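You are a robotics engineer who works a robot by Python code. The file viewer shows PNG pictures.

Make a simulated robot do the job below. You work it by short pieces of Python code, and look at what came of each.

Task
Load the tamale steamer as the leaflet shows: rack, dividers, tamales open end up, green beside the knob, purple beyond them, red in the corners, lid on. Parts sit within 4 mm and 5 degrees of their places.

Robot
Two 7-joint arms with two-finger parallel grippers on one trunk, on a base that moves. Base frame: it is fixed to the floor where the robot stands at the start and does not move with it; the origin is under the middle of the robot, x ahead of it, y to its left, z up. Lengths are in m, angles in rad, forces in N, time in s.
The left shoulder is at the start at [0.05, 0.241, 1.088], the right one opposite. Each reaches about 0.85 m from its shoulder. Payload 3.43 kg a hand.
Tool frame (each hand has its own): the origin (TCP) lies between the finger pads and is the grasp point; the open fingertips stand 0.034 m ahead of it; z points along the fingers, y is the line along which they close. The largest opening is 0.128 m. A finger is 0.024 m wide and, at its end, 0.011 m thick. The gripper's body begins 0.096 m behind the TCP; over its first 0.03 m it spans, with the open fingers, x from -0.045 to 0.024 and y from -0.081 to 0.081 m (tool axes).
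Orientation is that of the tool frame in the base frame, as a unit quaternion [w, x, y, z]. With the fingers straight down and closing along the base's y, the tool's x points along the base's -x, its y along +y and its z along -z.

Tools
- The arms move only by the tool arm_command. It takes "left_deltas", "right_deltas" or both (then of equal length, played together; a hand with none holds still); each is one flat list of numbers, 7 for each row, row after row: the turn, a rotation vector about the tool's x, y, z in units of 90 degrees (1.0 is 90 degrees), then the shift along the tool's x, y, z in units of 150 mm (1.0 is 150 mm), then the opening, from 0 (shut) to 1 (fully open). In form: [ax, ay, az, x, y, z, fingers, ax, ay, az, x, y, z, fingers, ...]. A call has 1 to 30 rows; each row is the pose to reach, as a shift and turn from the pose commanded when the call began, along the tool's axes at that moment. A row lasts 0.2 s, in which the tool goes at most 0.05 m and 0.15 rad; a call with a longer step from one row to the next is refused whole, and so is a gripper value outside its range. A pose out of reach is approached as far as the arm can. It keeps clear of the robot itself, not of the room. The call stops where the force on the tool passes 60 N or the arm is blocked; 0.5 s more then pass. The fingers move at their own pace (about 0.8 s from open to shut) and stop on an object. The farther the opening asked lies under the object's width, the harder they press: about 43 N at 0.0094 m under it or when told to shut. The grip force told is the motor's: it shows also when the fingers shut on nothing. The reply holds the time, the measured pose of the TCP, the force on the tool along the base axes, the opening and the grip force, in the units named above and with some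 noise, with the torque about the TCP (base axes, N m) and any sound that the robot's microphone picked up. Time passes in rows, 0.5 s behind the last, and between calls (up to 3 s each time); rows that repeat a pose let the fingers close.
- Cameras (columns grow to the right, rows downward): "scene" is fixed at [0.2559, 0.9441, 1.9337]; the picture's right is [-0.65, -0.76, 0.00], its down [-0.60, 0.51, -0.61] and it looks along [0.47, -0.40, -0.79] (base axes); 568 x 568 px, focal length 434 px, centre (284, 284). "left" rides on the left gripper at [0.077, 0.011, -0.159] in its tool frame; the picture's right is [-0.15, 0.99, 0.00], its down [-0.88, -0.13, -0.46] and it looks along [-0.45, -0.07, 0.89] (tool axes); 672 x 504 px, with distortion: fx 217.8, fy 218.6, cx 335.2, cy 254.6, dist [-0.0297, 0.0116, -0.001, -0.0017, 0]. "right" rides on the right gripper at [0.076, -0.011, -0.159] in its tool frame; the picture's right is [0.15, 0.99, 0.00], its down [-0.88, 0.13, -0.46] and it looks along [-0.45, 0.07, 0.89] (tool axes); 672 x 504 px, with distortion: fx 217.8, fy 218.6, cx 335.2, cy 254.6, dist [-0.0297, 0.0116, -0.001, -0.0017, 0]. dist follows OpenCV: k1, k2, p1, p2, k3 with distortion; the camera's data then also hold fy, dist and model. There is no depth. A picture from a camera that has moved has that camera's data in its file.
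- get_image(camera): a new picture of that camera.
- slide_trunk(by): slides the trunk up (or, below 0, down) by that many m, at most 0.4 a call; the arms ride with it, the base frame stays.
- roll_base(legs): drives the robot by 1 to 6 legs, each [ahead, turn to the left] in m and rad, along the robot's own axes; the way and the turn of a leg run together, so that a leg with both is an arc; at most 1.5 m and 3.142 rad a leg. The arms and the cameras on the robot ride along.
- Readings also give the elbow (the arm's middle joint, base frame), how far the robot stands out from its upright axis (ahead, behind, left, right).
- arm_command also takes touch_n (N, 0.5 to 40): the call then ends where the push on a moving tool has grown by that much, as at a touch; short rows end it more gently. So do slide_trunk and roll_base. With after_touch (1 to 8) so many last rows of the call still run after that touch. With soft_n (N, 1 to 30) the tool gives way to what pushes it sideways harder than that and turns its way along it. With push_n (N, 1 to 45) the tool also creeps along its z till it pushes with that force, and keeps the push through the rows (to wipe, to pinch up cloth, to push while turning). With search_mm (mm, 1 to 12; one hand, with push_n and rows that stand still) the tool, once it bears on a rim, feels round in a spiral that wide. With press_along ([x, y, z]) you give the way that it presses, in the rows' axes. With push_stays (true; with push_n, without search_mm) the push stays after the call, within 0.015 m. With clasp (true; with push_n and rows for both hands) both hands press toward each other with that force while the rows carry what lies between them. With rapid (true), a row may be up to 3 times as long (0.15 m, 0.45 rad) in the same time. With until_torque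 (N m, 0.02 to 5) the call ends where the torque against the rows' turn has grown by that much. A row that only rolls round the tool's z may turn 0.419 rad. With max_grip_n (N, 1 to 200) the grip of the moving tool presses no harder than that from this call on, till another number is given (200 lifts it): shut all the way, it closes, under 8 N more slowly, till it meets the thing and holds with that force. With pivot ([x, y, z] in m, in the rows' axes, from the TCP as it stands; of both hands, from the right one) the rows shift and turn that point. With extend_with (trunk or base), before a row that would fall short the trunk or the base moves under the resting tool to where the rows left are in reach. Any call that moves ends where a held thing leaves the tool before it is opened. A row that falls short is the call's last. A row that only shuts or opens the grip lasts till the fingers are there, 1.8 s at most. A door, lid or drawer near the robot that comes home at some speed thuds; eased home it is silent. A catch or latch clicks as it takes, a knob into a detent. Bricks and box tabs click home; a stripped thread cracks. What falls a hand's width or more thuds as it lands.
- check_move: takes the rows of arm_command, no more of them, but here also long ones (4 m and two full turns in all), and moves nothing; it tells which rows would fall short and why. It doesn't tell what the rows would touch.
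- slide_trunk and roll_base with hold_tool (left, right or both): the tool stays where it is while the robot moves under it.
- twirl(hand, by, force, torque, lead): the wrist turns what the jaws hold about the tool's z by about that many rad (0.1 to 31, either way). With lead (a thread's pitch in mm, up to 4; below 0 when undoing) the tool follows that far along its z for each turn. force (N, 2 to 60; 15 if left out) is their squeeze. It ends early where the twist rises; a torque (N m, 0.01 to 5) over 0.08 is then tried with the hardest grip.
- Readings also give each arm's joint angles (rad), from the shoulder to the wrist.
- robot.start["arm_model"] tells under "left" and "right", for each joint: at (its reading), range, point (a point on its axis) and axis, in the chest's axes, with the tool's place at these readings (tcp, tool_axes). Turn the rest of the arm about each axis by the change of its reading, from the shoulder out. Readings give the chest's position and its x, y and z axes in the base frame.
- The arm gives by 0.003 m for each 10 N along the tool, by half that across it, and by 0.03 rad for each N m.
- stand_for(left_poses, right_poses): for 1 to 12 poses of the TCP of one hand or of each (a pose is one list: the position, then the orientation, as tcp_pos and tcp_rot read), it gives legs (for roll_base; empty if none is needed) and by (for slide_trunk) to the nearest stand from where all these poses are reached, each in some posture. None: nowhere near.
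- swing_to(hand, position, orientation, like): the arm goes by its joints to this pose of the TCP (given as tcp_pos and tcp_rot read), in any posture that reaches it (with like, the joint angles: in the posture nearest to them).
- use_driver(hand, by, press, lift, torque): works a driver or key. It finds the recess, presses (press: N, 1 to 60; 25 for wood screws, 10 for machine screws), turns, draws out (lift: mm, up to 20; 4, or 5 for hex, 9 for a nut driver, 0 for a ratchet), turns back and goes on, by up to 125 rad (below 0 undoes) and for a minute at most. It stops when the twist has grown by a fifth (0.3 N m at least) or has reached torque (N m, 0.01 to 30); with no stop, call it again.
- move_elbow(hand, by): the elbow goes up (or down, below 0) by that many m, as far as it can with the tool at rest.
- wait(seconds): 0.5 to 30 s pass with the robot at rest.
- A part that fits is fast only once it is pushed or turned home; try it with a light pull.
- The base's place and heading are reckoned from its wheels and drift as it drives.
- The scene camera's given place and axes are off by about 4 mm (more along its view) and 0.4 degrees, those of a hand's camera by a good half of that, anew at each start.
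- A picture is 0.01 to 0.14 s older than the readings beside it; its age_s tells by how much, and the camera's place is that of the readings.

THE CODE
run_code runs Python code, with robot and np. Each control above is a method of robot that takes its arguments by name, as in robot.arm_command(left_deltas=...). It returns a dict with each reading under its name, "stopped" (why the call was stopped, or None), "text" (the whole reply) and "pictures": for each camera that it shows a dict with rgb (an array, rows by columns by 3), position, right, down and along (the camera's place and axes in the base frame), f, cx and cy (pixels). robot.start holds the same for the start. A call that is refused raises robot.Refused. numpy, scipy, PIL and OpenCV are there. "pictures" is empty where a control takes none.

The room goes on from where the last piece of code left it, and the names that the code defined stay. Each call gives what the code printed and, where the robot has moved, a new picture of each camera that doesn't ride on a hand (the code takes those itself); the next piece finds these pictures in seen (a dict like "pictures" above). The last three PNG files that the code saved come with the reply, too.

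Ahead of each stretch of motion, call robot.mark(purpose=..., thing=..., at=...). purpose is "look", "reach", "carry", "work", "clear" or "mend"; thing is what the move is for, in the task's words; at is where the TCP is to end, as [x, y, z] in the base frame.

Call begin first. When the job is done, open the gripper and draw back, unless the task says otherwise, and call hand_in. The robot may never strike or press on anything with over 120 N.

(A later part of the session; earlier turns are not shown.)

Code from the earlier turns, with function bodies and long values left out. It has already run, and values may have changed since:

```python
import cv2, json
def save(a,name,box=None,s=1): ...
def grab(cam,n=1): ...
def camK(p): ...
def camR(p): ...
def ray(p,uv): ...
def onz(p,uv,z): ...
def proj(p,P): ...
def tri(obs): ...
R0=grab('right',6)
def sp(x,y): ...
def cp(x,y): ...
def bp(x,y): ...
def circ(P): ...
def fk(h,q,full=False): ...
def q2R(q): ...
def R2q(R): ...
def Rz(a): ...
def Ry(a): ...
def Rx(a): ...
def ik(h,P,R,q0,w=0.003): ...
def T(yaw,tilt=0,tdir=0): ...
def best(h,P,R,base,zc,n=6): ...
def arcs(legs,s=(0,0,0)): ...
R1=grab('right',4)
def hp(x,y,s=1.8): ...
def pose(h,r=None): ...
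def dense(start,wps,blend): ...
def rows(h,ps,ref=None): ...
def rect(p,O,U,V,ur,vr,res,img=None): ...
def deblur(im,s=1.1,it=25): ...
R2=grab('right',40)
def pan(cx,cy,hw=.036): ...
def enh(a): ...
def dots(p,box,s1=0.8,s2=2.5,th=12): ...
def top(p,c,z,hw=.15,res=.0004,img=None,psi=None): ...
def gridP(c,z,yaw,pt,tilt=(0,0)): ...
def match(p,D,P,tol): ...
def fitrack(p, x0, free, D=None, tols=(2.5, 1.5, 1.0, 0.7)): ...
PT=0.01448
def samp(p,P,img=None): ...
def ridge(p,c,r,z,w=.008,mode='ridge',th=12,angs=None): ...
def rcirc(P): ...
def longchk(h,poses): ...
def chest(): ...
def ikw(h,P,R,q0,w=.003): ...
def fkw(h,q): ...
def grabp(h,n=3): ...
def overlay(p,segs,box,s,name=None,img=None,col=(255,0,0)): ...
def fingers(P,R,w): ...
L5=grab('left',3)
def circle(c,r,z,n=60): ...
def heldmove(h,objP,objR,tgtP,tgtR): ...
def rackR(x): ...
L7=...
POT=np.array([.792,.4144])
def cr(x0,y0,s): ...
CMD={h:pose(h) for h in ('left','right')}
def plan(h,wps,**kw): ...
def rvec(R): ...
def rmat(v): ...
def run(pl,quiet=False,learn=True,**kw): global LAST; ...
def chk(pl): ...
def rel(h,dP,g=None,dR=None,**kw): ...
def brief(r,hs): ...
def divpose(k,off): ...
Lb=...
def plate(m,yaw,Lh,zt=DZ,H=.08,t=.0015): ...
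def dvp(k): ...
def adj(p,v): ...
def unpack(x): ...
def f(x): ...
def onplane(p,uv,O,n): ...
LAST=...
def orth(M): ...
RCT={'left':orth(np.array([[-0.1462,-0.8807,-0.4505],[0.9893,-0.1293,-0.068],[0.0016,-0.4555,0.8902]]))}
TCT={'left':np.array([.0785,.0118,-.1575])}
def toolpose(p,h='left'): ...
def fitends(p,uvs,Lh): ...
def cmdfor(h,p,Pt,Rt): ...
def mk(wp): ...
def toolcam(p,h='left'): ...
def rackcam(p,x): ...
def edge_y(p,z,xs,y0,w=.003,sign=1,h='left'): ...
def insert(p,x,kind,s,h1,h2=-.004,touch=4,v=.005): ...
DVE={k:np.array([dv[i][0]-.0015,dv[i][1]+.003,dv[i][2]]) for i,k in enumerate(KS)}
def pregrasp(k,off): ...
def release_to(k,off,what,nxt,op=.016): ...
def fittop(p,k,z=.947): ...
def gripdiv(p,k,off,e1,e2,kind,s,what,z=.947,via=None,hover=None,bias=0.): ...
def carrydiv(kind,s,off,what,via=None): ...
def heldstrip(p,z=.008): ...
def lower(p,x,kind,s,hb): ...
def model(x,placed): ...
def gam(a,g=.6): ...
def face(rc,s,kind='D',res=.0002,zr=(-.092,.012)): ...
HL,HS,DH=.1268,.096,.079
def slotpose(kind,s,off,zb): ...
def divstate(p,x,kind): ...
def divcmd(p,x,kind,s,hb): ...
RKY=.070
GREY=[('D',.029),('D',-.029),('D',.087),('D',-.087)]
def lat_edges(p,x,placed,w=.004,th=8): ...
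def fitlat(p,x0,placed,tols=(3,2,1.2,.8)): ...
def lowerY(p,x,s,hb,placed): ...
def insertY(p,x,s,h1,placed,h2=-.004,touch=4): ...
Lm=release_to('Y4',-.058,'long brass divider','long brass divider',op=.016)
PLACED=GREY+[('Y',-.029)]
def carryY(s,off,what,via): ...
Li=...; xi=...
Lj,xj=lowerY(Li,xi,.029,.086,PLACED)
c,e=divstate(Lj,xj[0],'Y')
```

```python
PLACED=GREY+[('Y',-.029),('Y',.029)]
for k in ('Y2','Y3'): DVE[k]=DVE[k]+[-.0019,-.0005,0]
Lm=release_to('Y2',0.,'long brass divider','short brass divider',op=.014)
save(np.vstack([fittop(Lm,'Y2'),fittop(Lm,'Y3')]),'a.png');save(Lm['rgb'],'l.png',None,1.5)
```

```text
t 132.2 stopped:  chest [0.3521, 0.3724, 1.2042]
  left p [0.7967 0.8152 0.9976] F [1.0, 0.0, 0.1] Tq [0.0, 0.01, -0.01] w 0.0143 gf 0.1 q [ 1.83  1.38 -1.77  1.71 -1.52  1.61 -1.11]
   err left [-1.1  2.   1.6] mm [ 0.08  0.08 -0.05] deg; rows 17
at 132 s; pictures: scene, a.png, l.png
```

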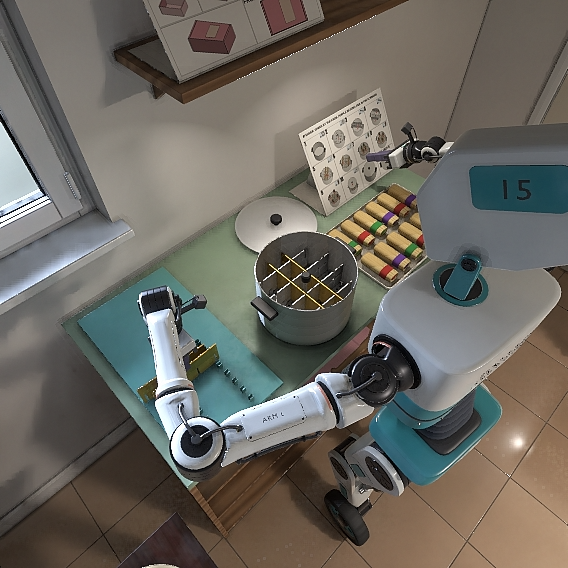

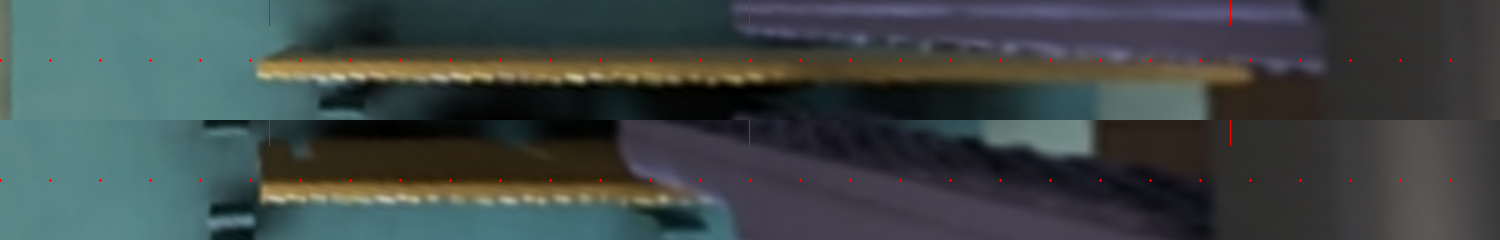

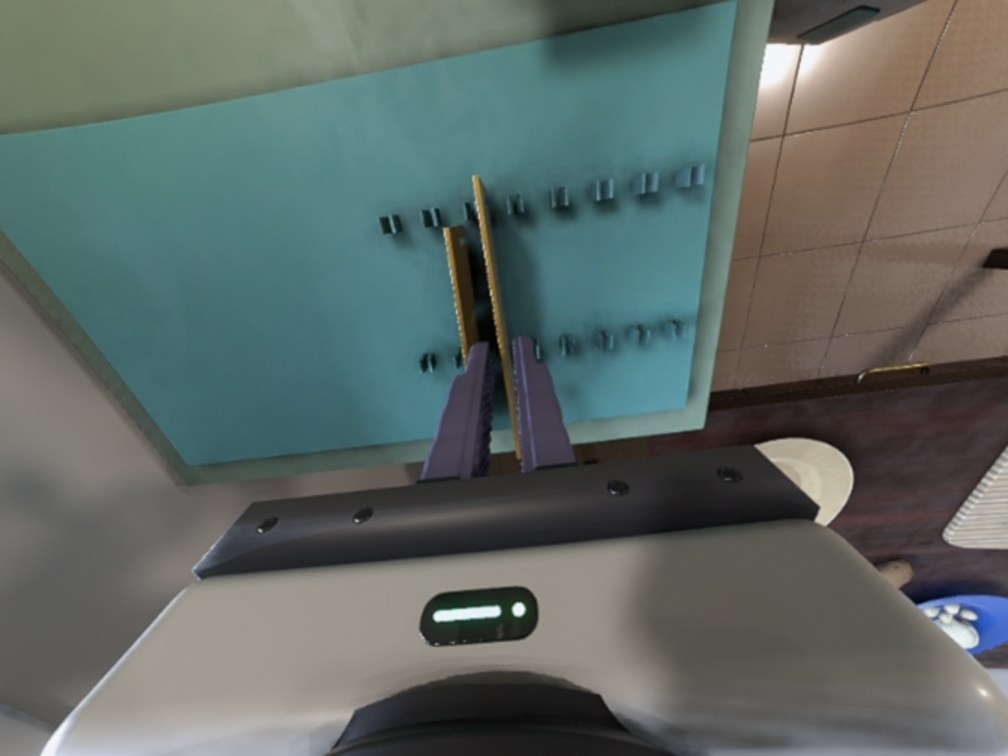

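```python
Lh_=gripdiv(Lm,'Y2',0.,(257,69),(1246,74),'Y',-.087,'short brass divider')
if 0.0015<LAST['left_grip_width']<.004:
    P=CMD['left'][0]
    Li,xi=carryY(-.087,0.,'short brass divider',[(P[0],P[1],1.07,.025,0),(.80,.68,1.158,.05,.3)])
```

```text
divider [0.79785 0.81342 0.95312] 0.07076080758683727
t 134.0 stopped:  chest [0.3521, 0.3725, 1.2042]
  left p [0.7998 0.81   0.9581] F [0.2, 0.2, -1.6] Tq [-0.05, 0.04, -0.03] w 0.0022 gf 43.2 q [ 1.74  1.37 -1.8   1.71 -1.55  1.51 -1.1 ]
   err left [ 2.  -0.4 -0.4] mm [0.14 0.17 0.  ] deg; rows 6
t 138.4 stopped:  chest [0.3526, 0.3737, 1.2023]
  left p [0.7964 0.3255 1.1366] F [-1.1, 0.7, -0.1] Tq [0.0, -0.01, 0.0] w 0.002 gf 42.7 q [ 1.94  0.11 -1.52  1.34 -1.23  1.74 -1.75]
   err left [-0.2 -2.2 -1.2] mm [ 0.24 -0.34 -0.34] deg; rows 20
(array([ 0.79222,  0.41285,  0.89672,  0.07245,  0.01448,  0.00446, -0.00154]), 78, 0.17023745873544144)
(array([ 0.7922 ,  0.4129 ,  0.89703,  0.07165,  0.01448, -0.00235,  0.0001 ]), 75, 230, 0.22)
at 138 s; pictures: scene, a.png, b.png
```

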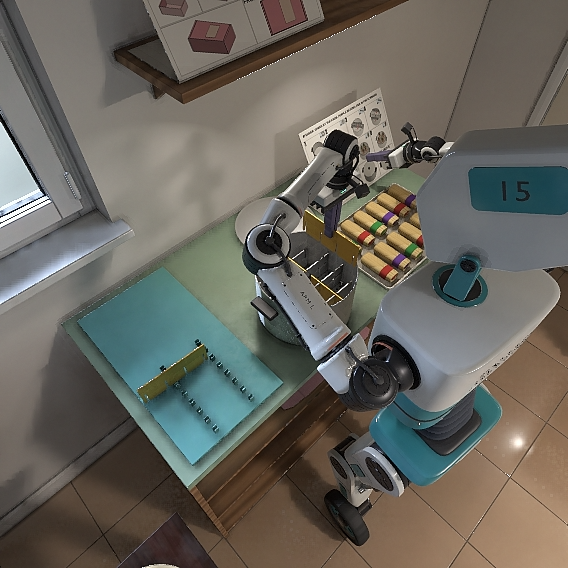

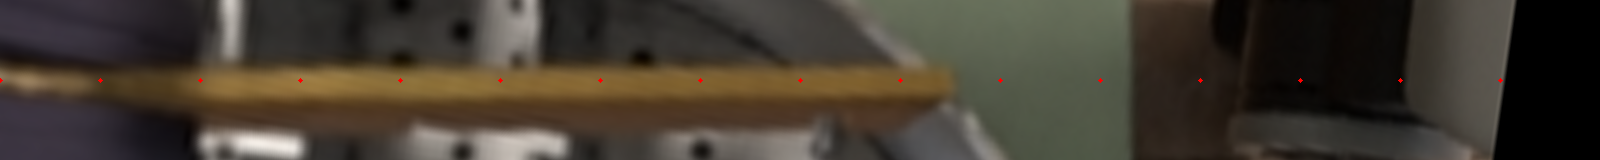

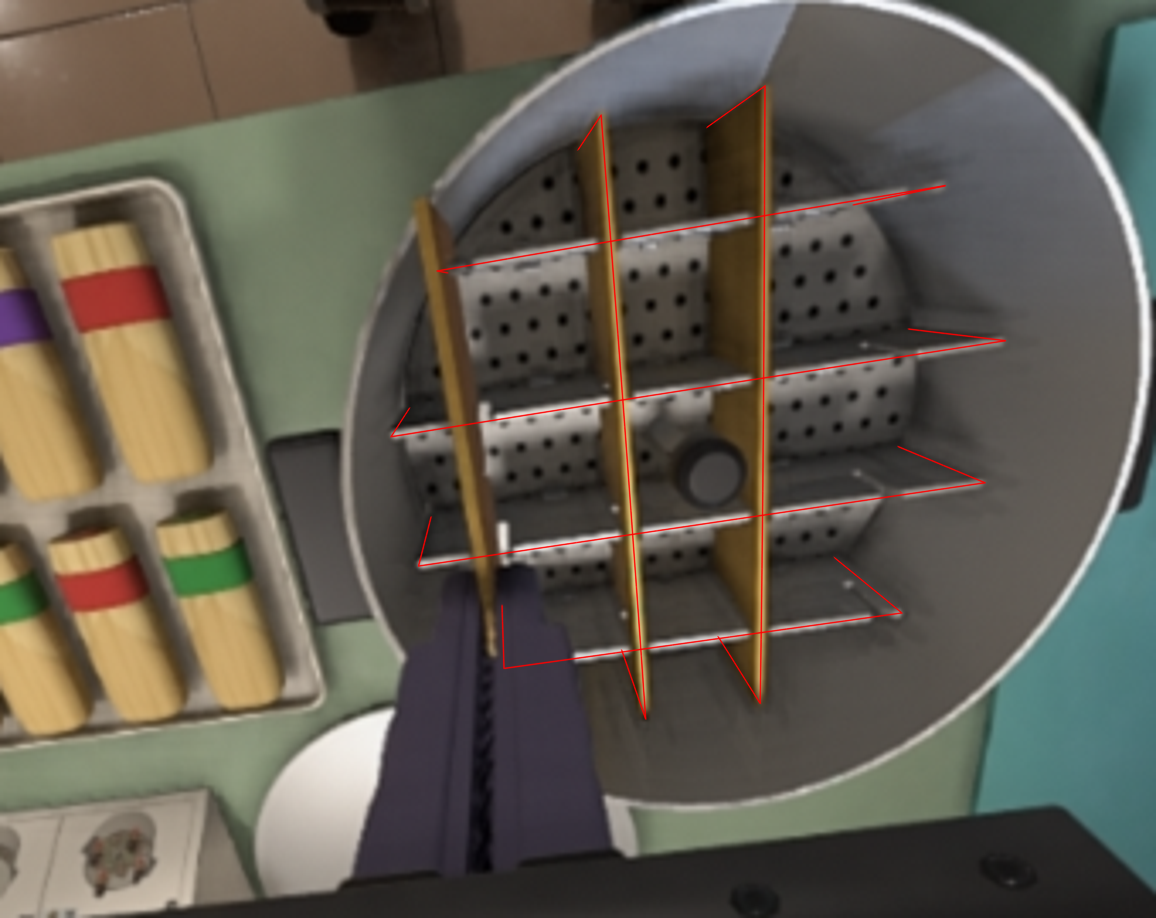

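```python
HELD=dict(c=np.array([-.001,.0003,.088]),yaw=-.001)
Lj,xj=lowerY(Li,xi,-.087,.086,PLACED)
c,e=divstate(Lj,xj[0],'Y')
if xj[1]>25 and abs(c[1]+.087)<.004 and abs(c[0])<.004:
    Lk,xk=insertY(Lj,xj[0],-.087,.083,PLACED,h2=-.006)
    overlay(Lk,model(xk,PLACED),(220,10,620,310),3.3,'b.png');
```

```text
at rim (array([ 0.00038, -0.08712,  0.15441]), array([ 0.00537, -0.00618, -0.00484]))
t 139.9 stopped:  chest [0.3525, 0.3735, 1.2023]
  left p [0.7972 0.3277 1.0693] F [0.5, -0.9, -1.1] Tq [0.02, 0.06, 0.01] w 0.002 gf 42.9 q [ 1.83  0.14 -1.58  1.44 -1.32  1.63 -1.7 ]
   err left [0.6 0.4 0.4] mm [ 0.04 -0.35  0.17] deg; rows 5
(array([ 0.79222,  0.41339,  0.89465,  0.07159,  0.01448, -0.00164,  0.00165]), 69, 230, 0.29) 
 (array([ 0.00153, -0.08617,  0.08673]), array([-0.00076, -0.00149,  0.00401]))
t 144.5 stopped: stopped in row 21 (left hand): the force on the tool changed by as much as was asked; the  chest [0.3525, 0.3735, 1.1998]
  left p [0.7951 0.3259 0.9837] F [-0.6, 0.0, -0.3] Tq [-0.01, -0.03, 0.0] w 0.002 gf 43.0 q [ 1.72  0.14 -1.69  1.5  -1.41  1.48 -1.68]
   err left [-0.1 -0.2  0. ] mm [ 0.1  -0.09  0.06] deg; rows 21
(array([0.79289, 0.41296, 0.89507, 0.07047, 0.01448, 0.00037, 0.00089]), 44, 149, 0.38) 
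 (array([-0.00125, -0.0863 ,  0.00095]), array([ 0.00127,  0.00283, -0.00023]))
at 145 s; pictures: scene, b.png
```

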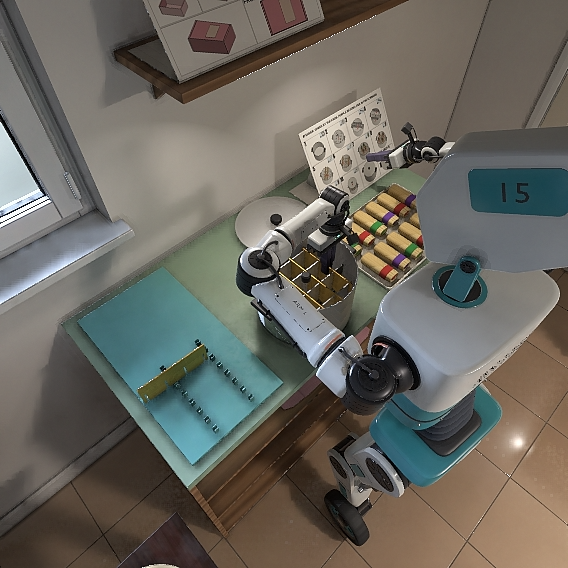

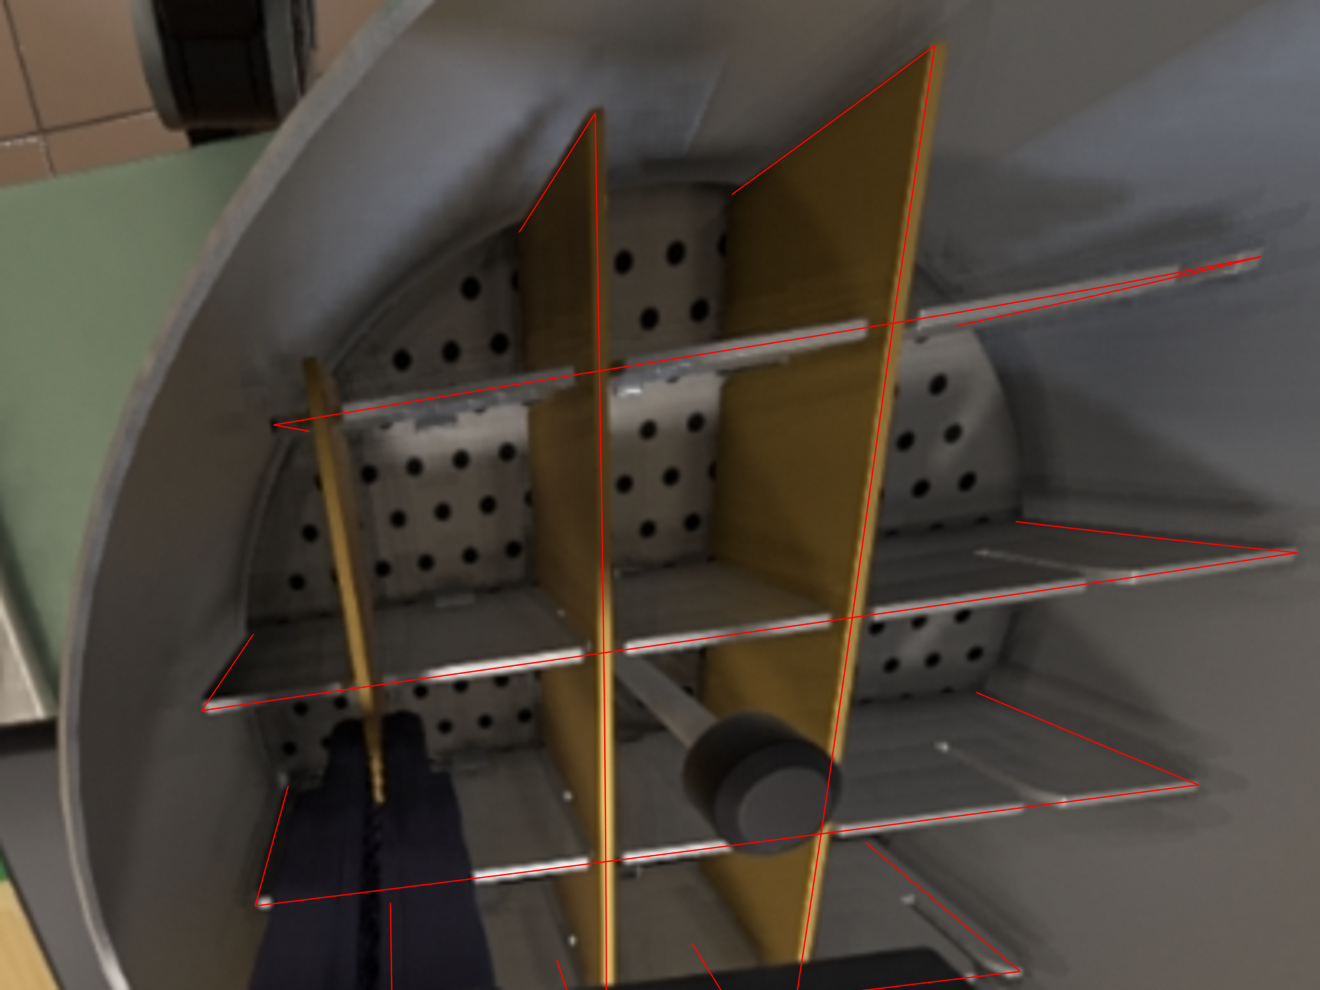

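```python
PLACED=GREY+[('Y',-.029),('Y',.029),('Y',-.087)]
DVE['Y3']=DVE['Y3']+[.0015,-.001,0]
Lm=release_to('Y3',0.,'short brass divider','short brass divider',op=.016)
save(fittop(Lm,'Y3'),'a.png')
```

```text
t 149.4 stopped:  chest [0.354, 0.3744, 1.2009]
  left p [0.8235 0.8361 0.9944] F [0.0, 0.3, 0.7] Tq [0.01, -0.01, 0.01] w 0.016 gf 0.1 q [ 1.79  1.32 -1.74  1.54 -1.52  1.61 -1.27]
   err left [-0.2 -0.4 -1.6] mm [-0.08 -0.08  0.22] deg; rows 18
at 149 s; pictures: scene, a.png
```

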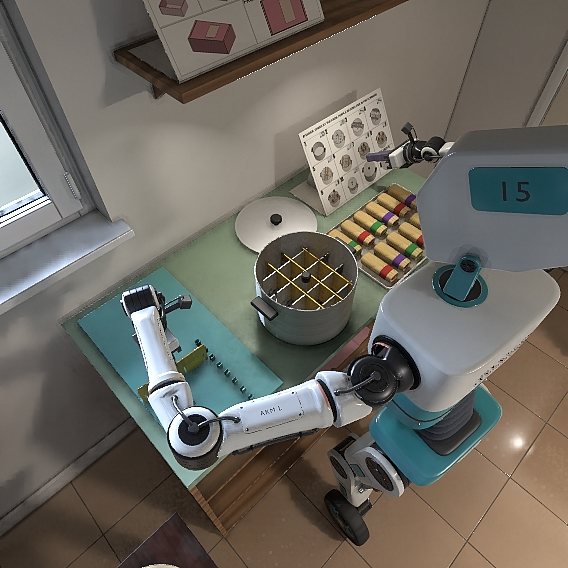

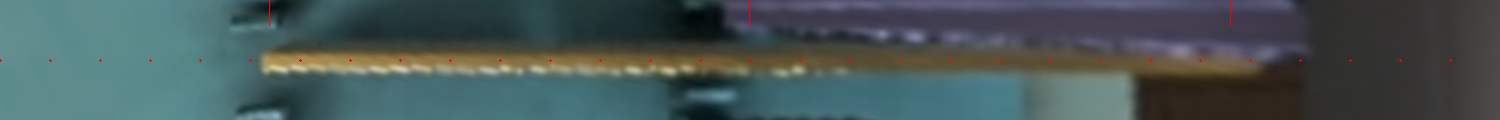

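```python
Lh_=gripdiv(Lm,'Y3',0.,(263,62),(1240,66),'Y',.087,'short brass divider')
if 0.0015<LAST['left_grip_width']<.004:
    P=CMD['left'][0]
    Li,xi=carryY(.087,0.,'short brass divider',[(P[0],P[1],1.04,.025,0),(.80,.70,1.158,.05,.35)])
```

```text
divider [0.8223  0.83743 0.95062] 0.017529998537605465
t 151.3 stopped:  chest [0.3539, 0.3744, 1.2009]
  left p [0.8227 0.8345 0.9569] F [0.1, 0.3, -0.4] Tq [0.04, 0.03, -0.03] w 0.0022 gf 43.1 q [ 1.71  1.32 -1.77  1.55 -1.54  1.52 -1.26]
   err left [ 0.4 -0.2 -0.3] mm [ 0.08  0.26 -0.03] deg; rows 6
t 155.3 stopped:  chest [0.3531, 0.3734, 1.1986]
  left p [0.7848 0.5    1.1359] F [0.6, 0.3, -1.1] Tq [-0.01, -0.04, -0.03] w 0.0022 gf 42.7 q [ 2.    0.65 -1.56  1.75 -1.18  1.77 -1.87]
   err left [ 0.4 -1.3 -1.9] mm [0.11 0.23 0.  ] deg; rows 18
(array([ 0.79443,  0.41214,  0.89549,  0.07058,  0.01448, -0.00025, -0.00874]), 62, 0.18212506896787603)
(array([ 0.79449,  0.41216,  0.89504,  0.06936,  0.01448, -0.00358, -0.00093]), 60, 251, 0.2)
at 155 s; pictures: scene, a.png, b.png
```

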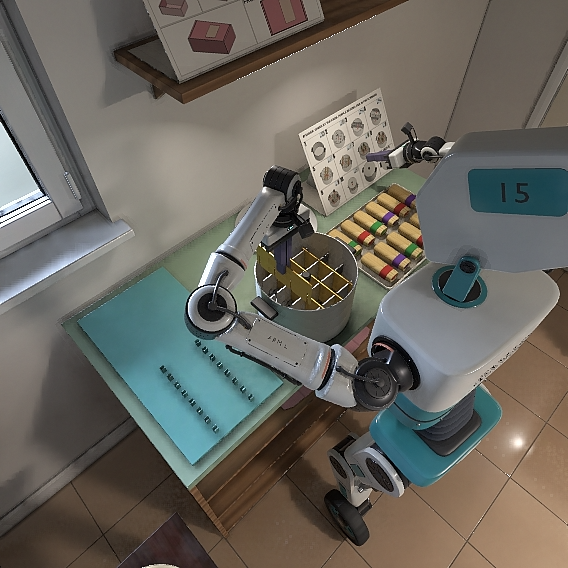

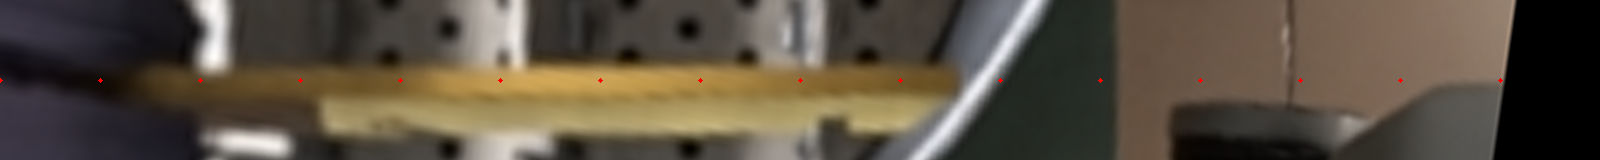

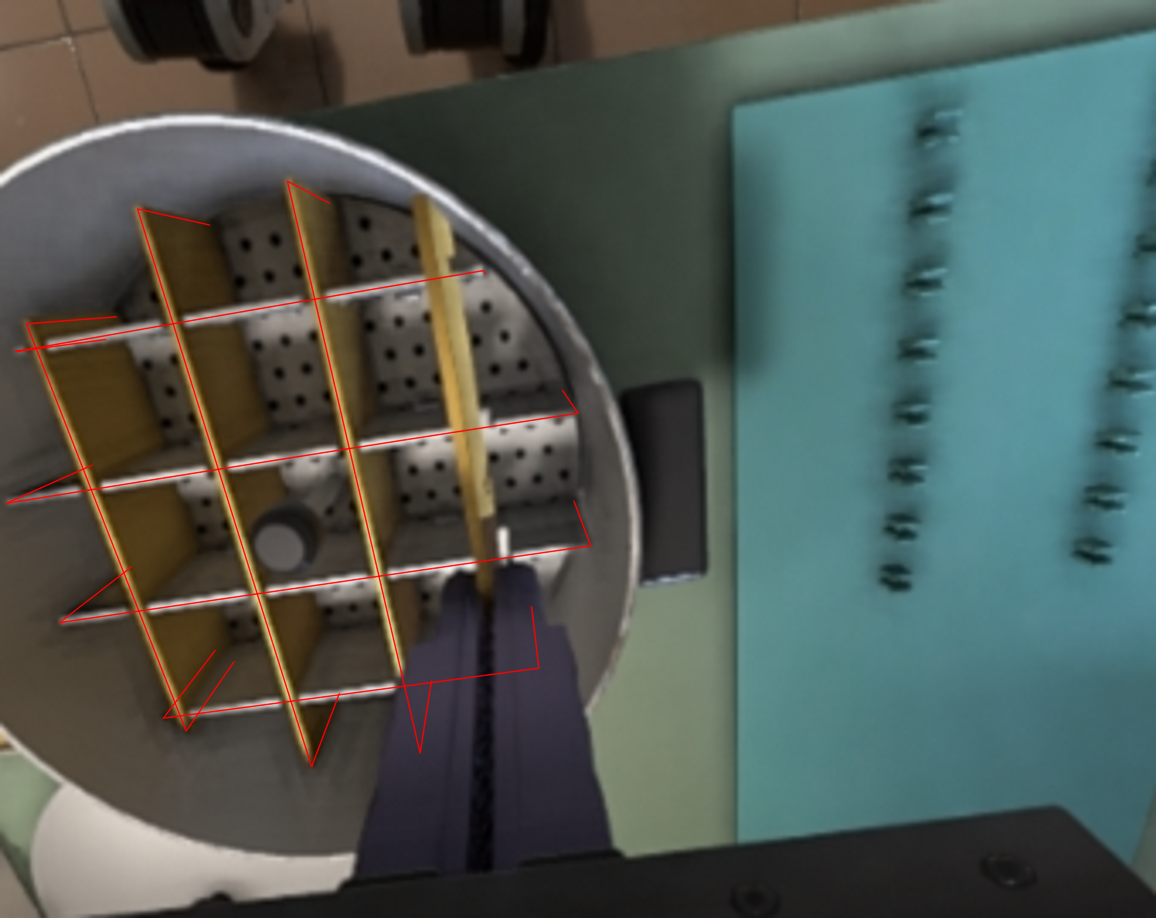

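```python
HELD=dict(c=np.array([-.0007,.0003,.088]),yaw=-.002)
Lj,xj=lowerY(Li,xi,.087,.086,PLACED)
c,e=divstate(Lj,xj[0],'Y')
if xj[1]>25 and abs(c[1]-.087)<.004 and abs(c[0])<.004:
    Lk,xk=insertY(Lj,xj[0],.087,.083,PLACED,h2=-.006)
    overlay(Lk,model(xk,PLACED),(60,10,460,310),3.3,'b.png');
```

```text
at rim (array([-0.00171,  0.08768,  0.15535]), array([0.00454, 0.00337, 0.00044]))
t 156.8 stopped:  chest [0.3531, 0.3733, 1.1984]
  left p [0.7865 0.4998 1.0677] F [-1.2, -0.1, -1.3] Tq [0.02, -0.01, 0.0] w 0.0022 gf 43.3 q [ 1.9   0.69 -1.64  1.86 -1.29  1.63 -1.84]
   err left [ 0.4 -0.5  0. ] mm [-0.13  0.01  0.03] deg; rows 5
(array([ 0.7933 ,  0.41268,  0.89482,  0.06906,  0.01448, -0.00212,  0.00008]), 46, 236, 0.19) 
 (array([0.00063, 0.08726, 0.08699]), array([-0.00318, -0.00343,  0.0009 ]))
t 161.4 stopped: stopped in row 21 (left hand): the force on the tool changed by as much as was asked; the  chest [0.3529, 0.3733, 1.1984]
  left p [0.7861 0.5007 0.9815] F [-0.9, 0.1, -0.2] Tq [0.03, -0.11, -0.02] w 0.0022 gf 43.0 q [ 1.76  0.69 -1.74  1.92 -1.45  1.48 -1.81]
   err left [ 0.3  1.1 -0. ] mm [-0.06 -0.3  -0.04] deg; rows 21
(array([ 0.79297,  0.41266,  0.89523,  0.06695,  0.01448, -0.00076,  0.00168]), 31, 171, 0.3) 
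 (array([0.00027, 0.08757, 0.00026]), array([ 0.00192, -0.00608,  0.00252]))
at 161 s; pictures: scene, b.png
```

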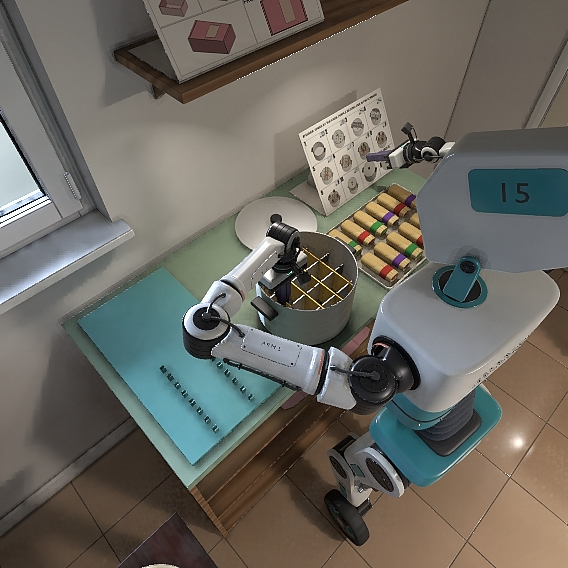

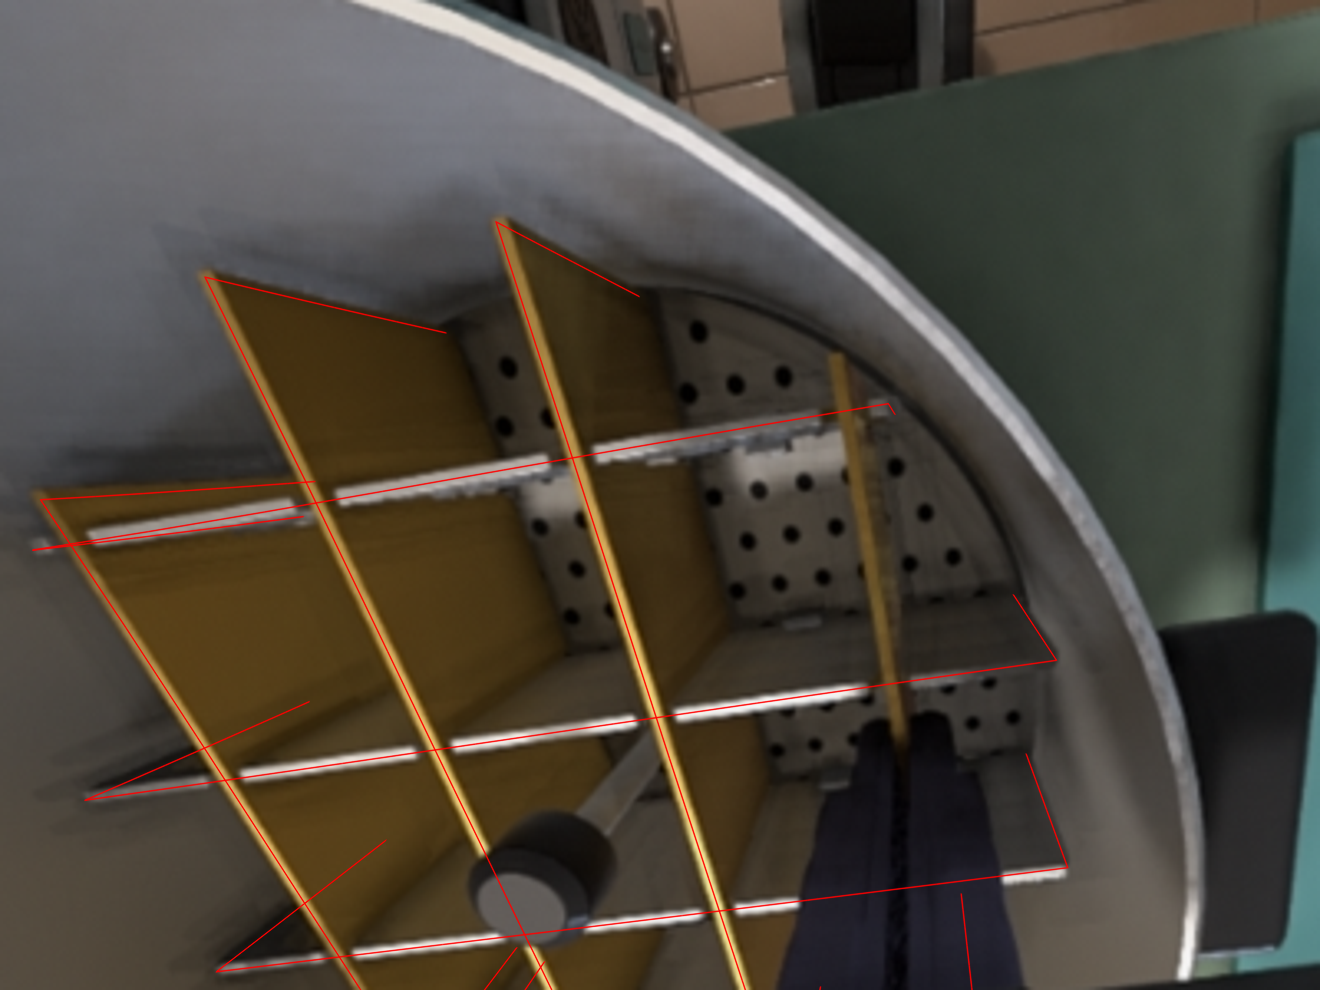

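```python
PLACED=GREY+[('Y',-.029),('Y',.029),('Y',-.087),('Y',.087)]
def topg(p,z,xr,yr,res=.0004,img=None,step=.02):
    """top view in the counter's frame about the pot centre: up = +x, left = +y"""
    R=Rz(.07);im=rect(p,[*POT,z],-R[:,1],-R[:,0],(-yr[1],-yr[0]),(-xr[1],-xr[0]),res,img).astype(np.uint8).copy()
    for x in np.arange(np.ceil(xr[0]/step)*step,xr[1],step):
        for y in np.arange(np.ceil(yr[0]/step)*step,yr[1],step):
            cv2.circle(im,(int(round((yr[1]-y)/res)),int(round((xr[1]-x)/res))),2 if abs(x/.1-round(x/.1))+abs(y/.1-round(y/.1))<1e-3 else 1,(0,0,255),-1)
    return im
a=topg(R1,.885,(-.16,.2),(-.68,-.22),.0005,deblur(R1['rgb']));b=topg(L5,.885,(-.16,.2),(-.56,-.22),.0005)
save(np.hstack([a,b]),'a.png')
save(L7['rgb'],'b.png',(0,0,130,270),4.5)
save(L5['rgb'],'c.png',(0,0,220,210),5.5)
print(R1['position'],L5['position'],L7['position'])
```

```text
[0.7129 0.3172 1.3927] [0.6668 0.3917 1.3075] [0.6653 0.3893 1.1366]
at 161 s; pictures: a.png, b.png, c.png
```

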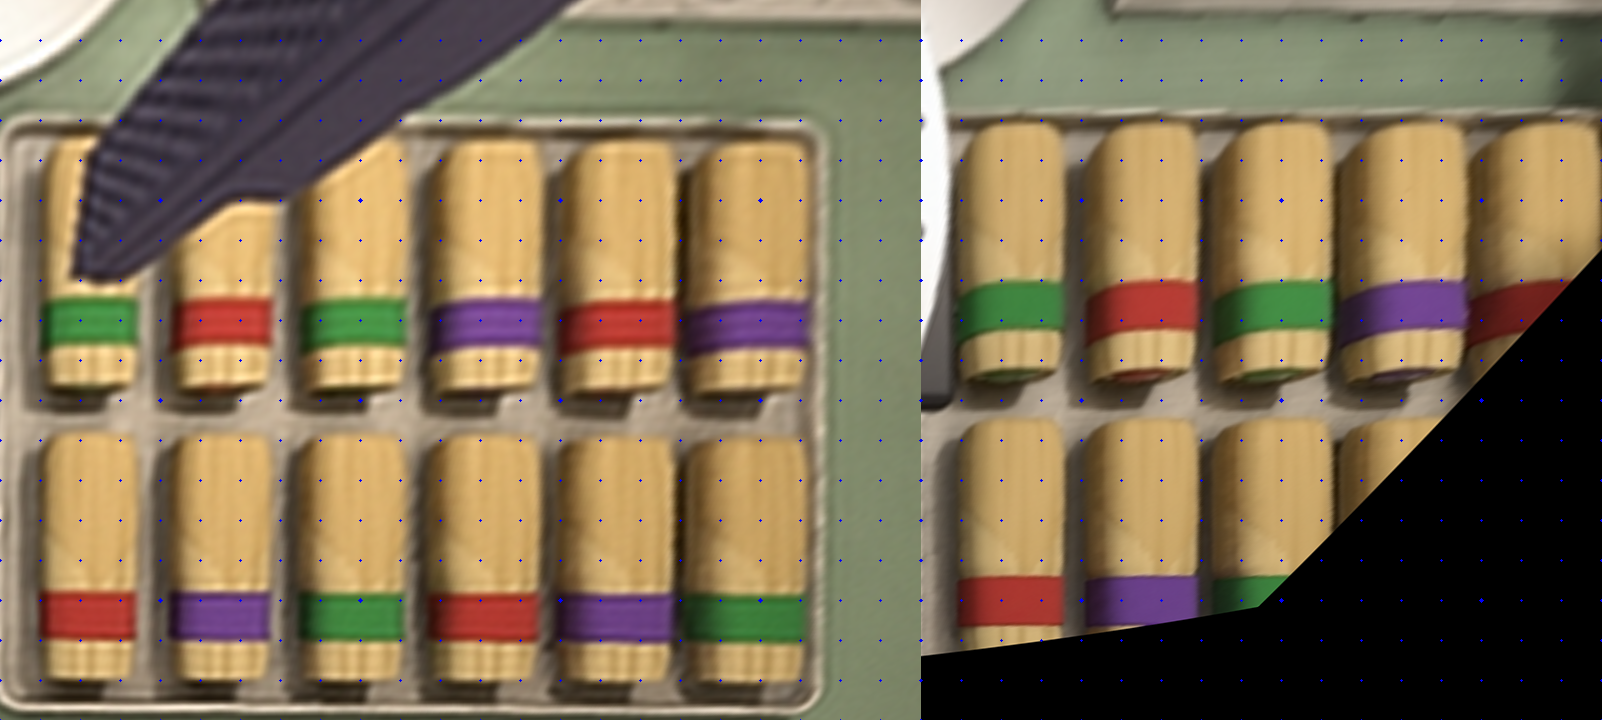

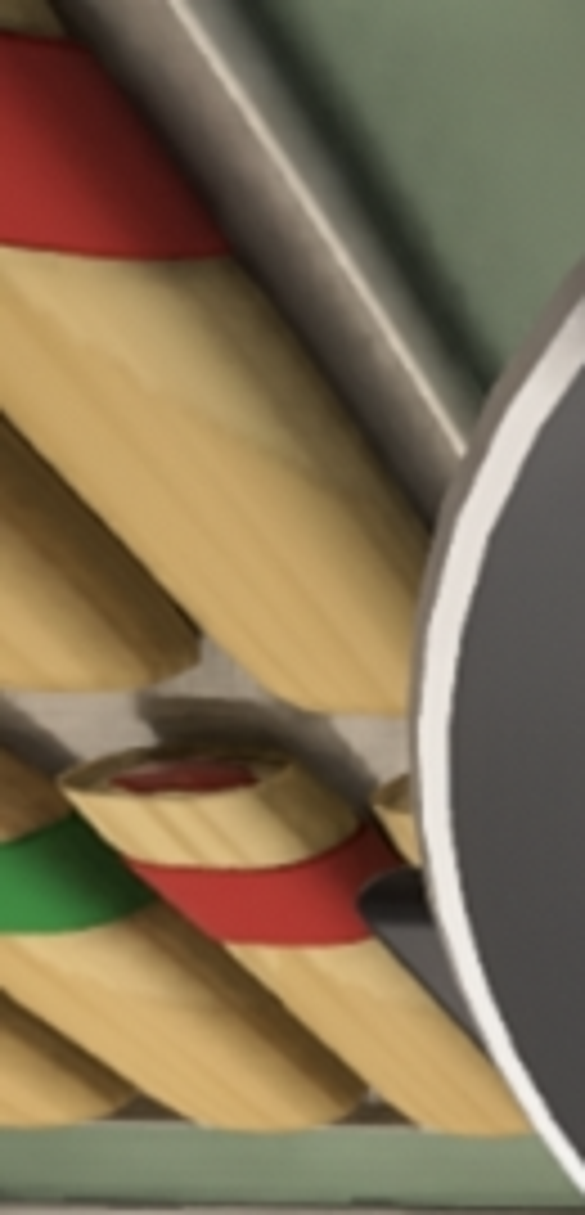

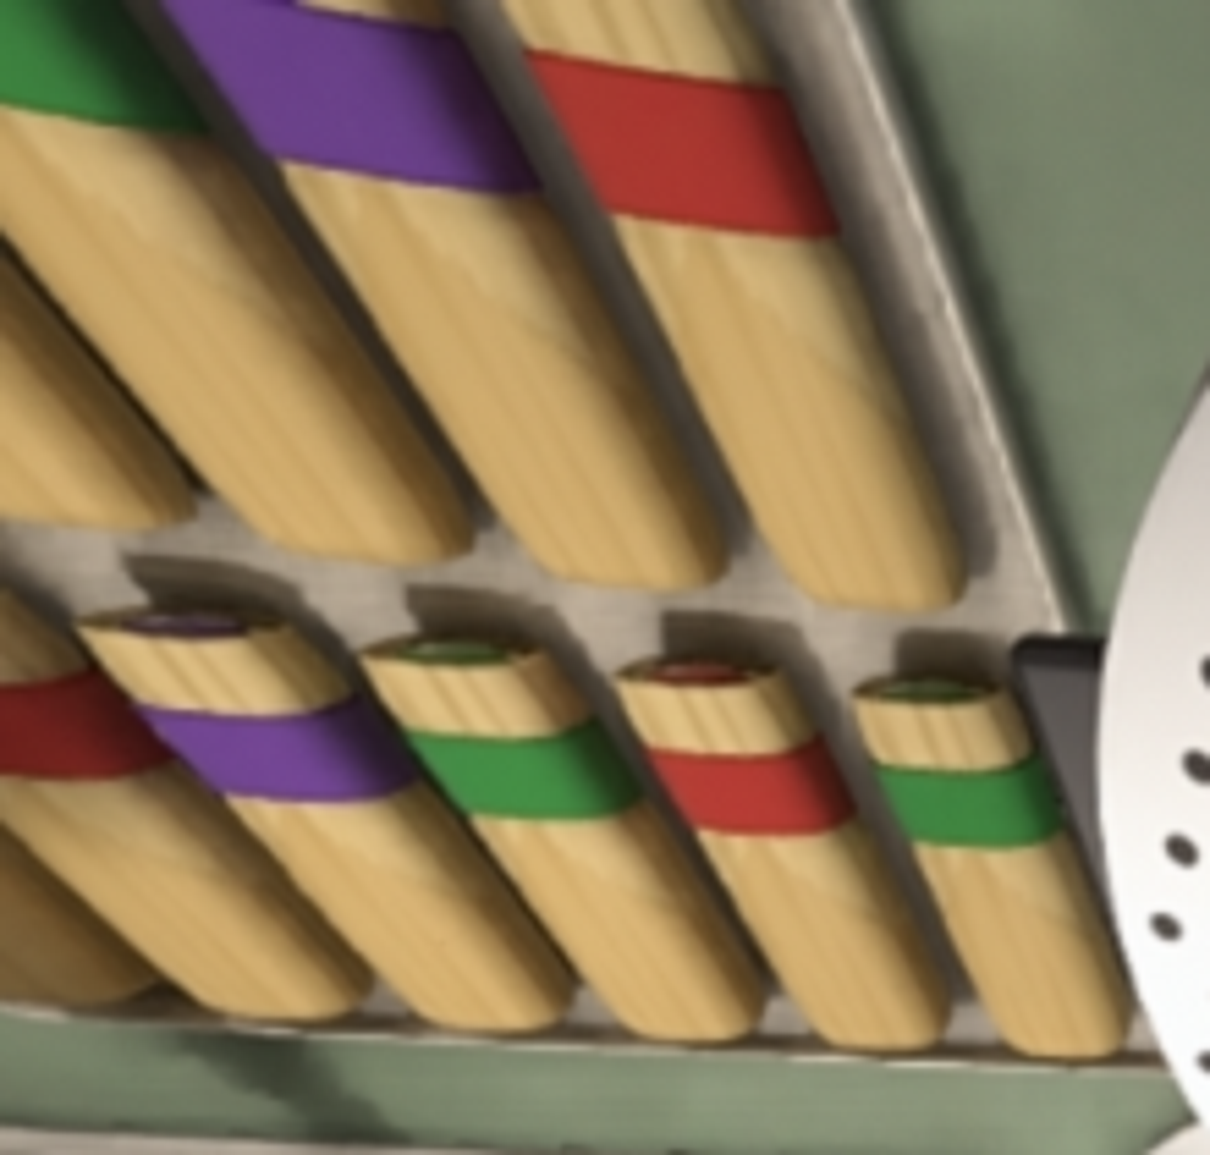

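```python
Rn=grab('right',2);P,R=pose('right')
print(R.T@(Rn['position']-P),R.T@camR(Rn))
Pa=np.array([0.7899,0.3235,1.2337]);Ra=q2R([0.001,0.03,1.0,0.001]);print(Ra.T@(R1['position']-Pa),Ra.T@camR(R1))
Pb=np.array(robot.start['right_tcp_pos']);Rb=q2R(robot.start['right_tcp_rot']);print(Rb.T@(R0['position']-Pb),Rb.T@camR(R0))
RCT['right']=orth(R.T@camR(Rn)+Ra.T@camR(R1)+Rb.T@camR(R0));TCT['right']=np.array([.076,-.011,-.159])
I3=np.eye(3);Z3=np.zeros(3)
a=overlay(toolcam(R1,'right'),fingers(Z3,I3,.128),(160,190,500,340),4,img=deblur(R1['rgb']))
b=overlay(toolcam(R2,'right'),fingers(Z3,I3,.0),(280,200,400,325),5,img=deblur(R2['rgb']))
save(a,'a.png');save(b,'b.png')
# finger outline in the plane of its camera-side edge (left hand, sharp camera)
im=rect(toolcam(Lb),[.0105,0,0],[0,1,0],[0,0,-1],(-.04,.04),(-.045,.07),.0001).astype(np.uint8).copy()
for y in np.arange(-.04,.04,.01):
    for z in np.arange(-.04,.07,.01): cv2.circle(im,(int((y+.04)/.0001),int((z+.045)/.0001)),3,(255,0,0) if abs(z)+abs(y)>1e-6 else (0,255,0),-1)
save(im,'c.png')
```

```text
[ 0.07736 -0.01025 -0.15734] [[ 0.14706 -0.88061 -0.45045]
 [ 0.98913  0.13095  0.06692]
 [ 0.00006 -0.45539  0.89029]]
[ 0.07618 -0.01058 -0.15917] [[ 0.14402 -0.88159 -0.44951]
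 [ 0.98957  0.12873  0.06459]
 [ 0.00093 -0.45413  0.89094]]
[ 0.0752  -0.01108 -0.15812] [[ 0.14722 -0.88067 -0.45027]
 [ 0.9891   0.13108  0.06702]
 [-0.      -0.45523  0.89038]]
at 161 s; pictures: a.png, b.png, c.png
```

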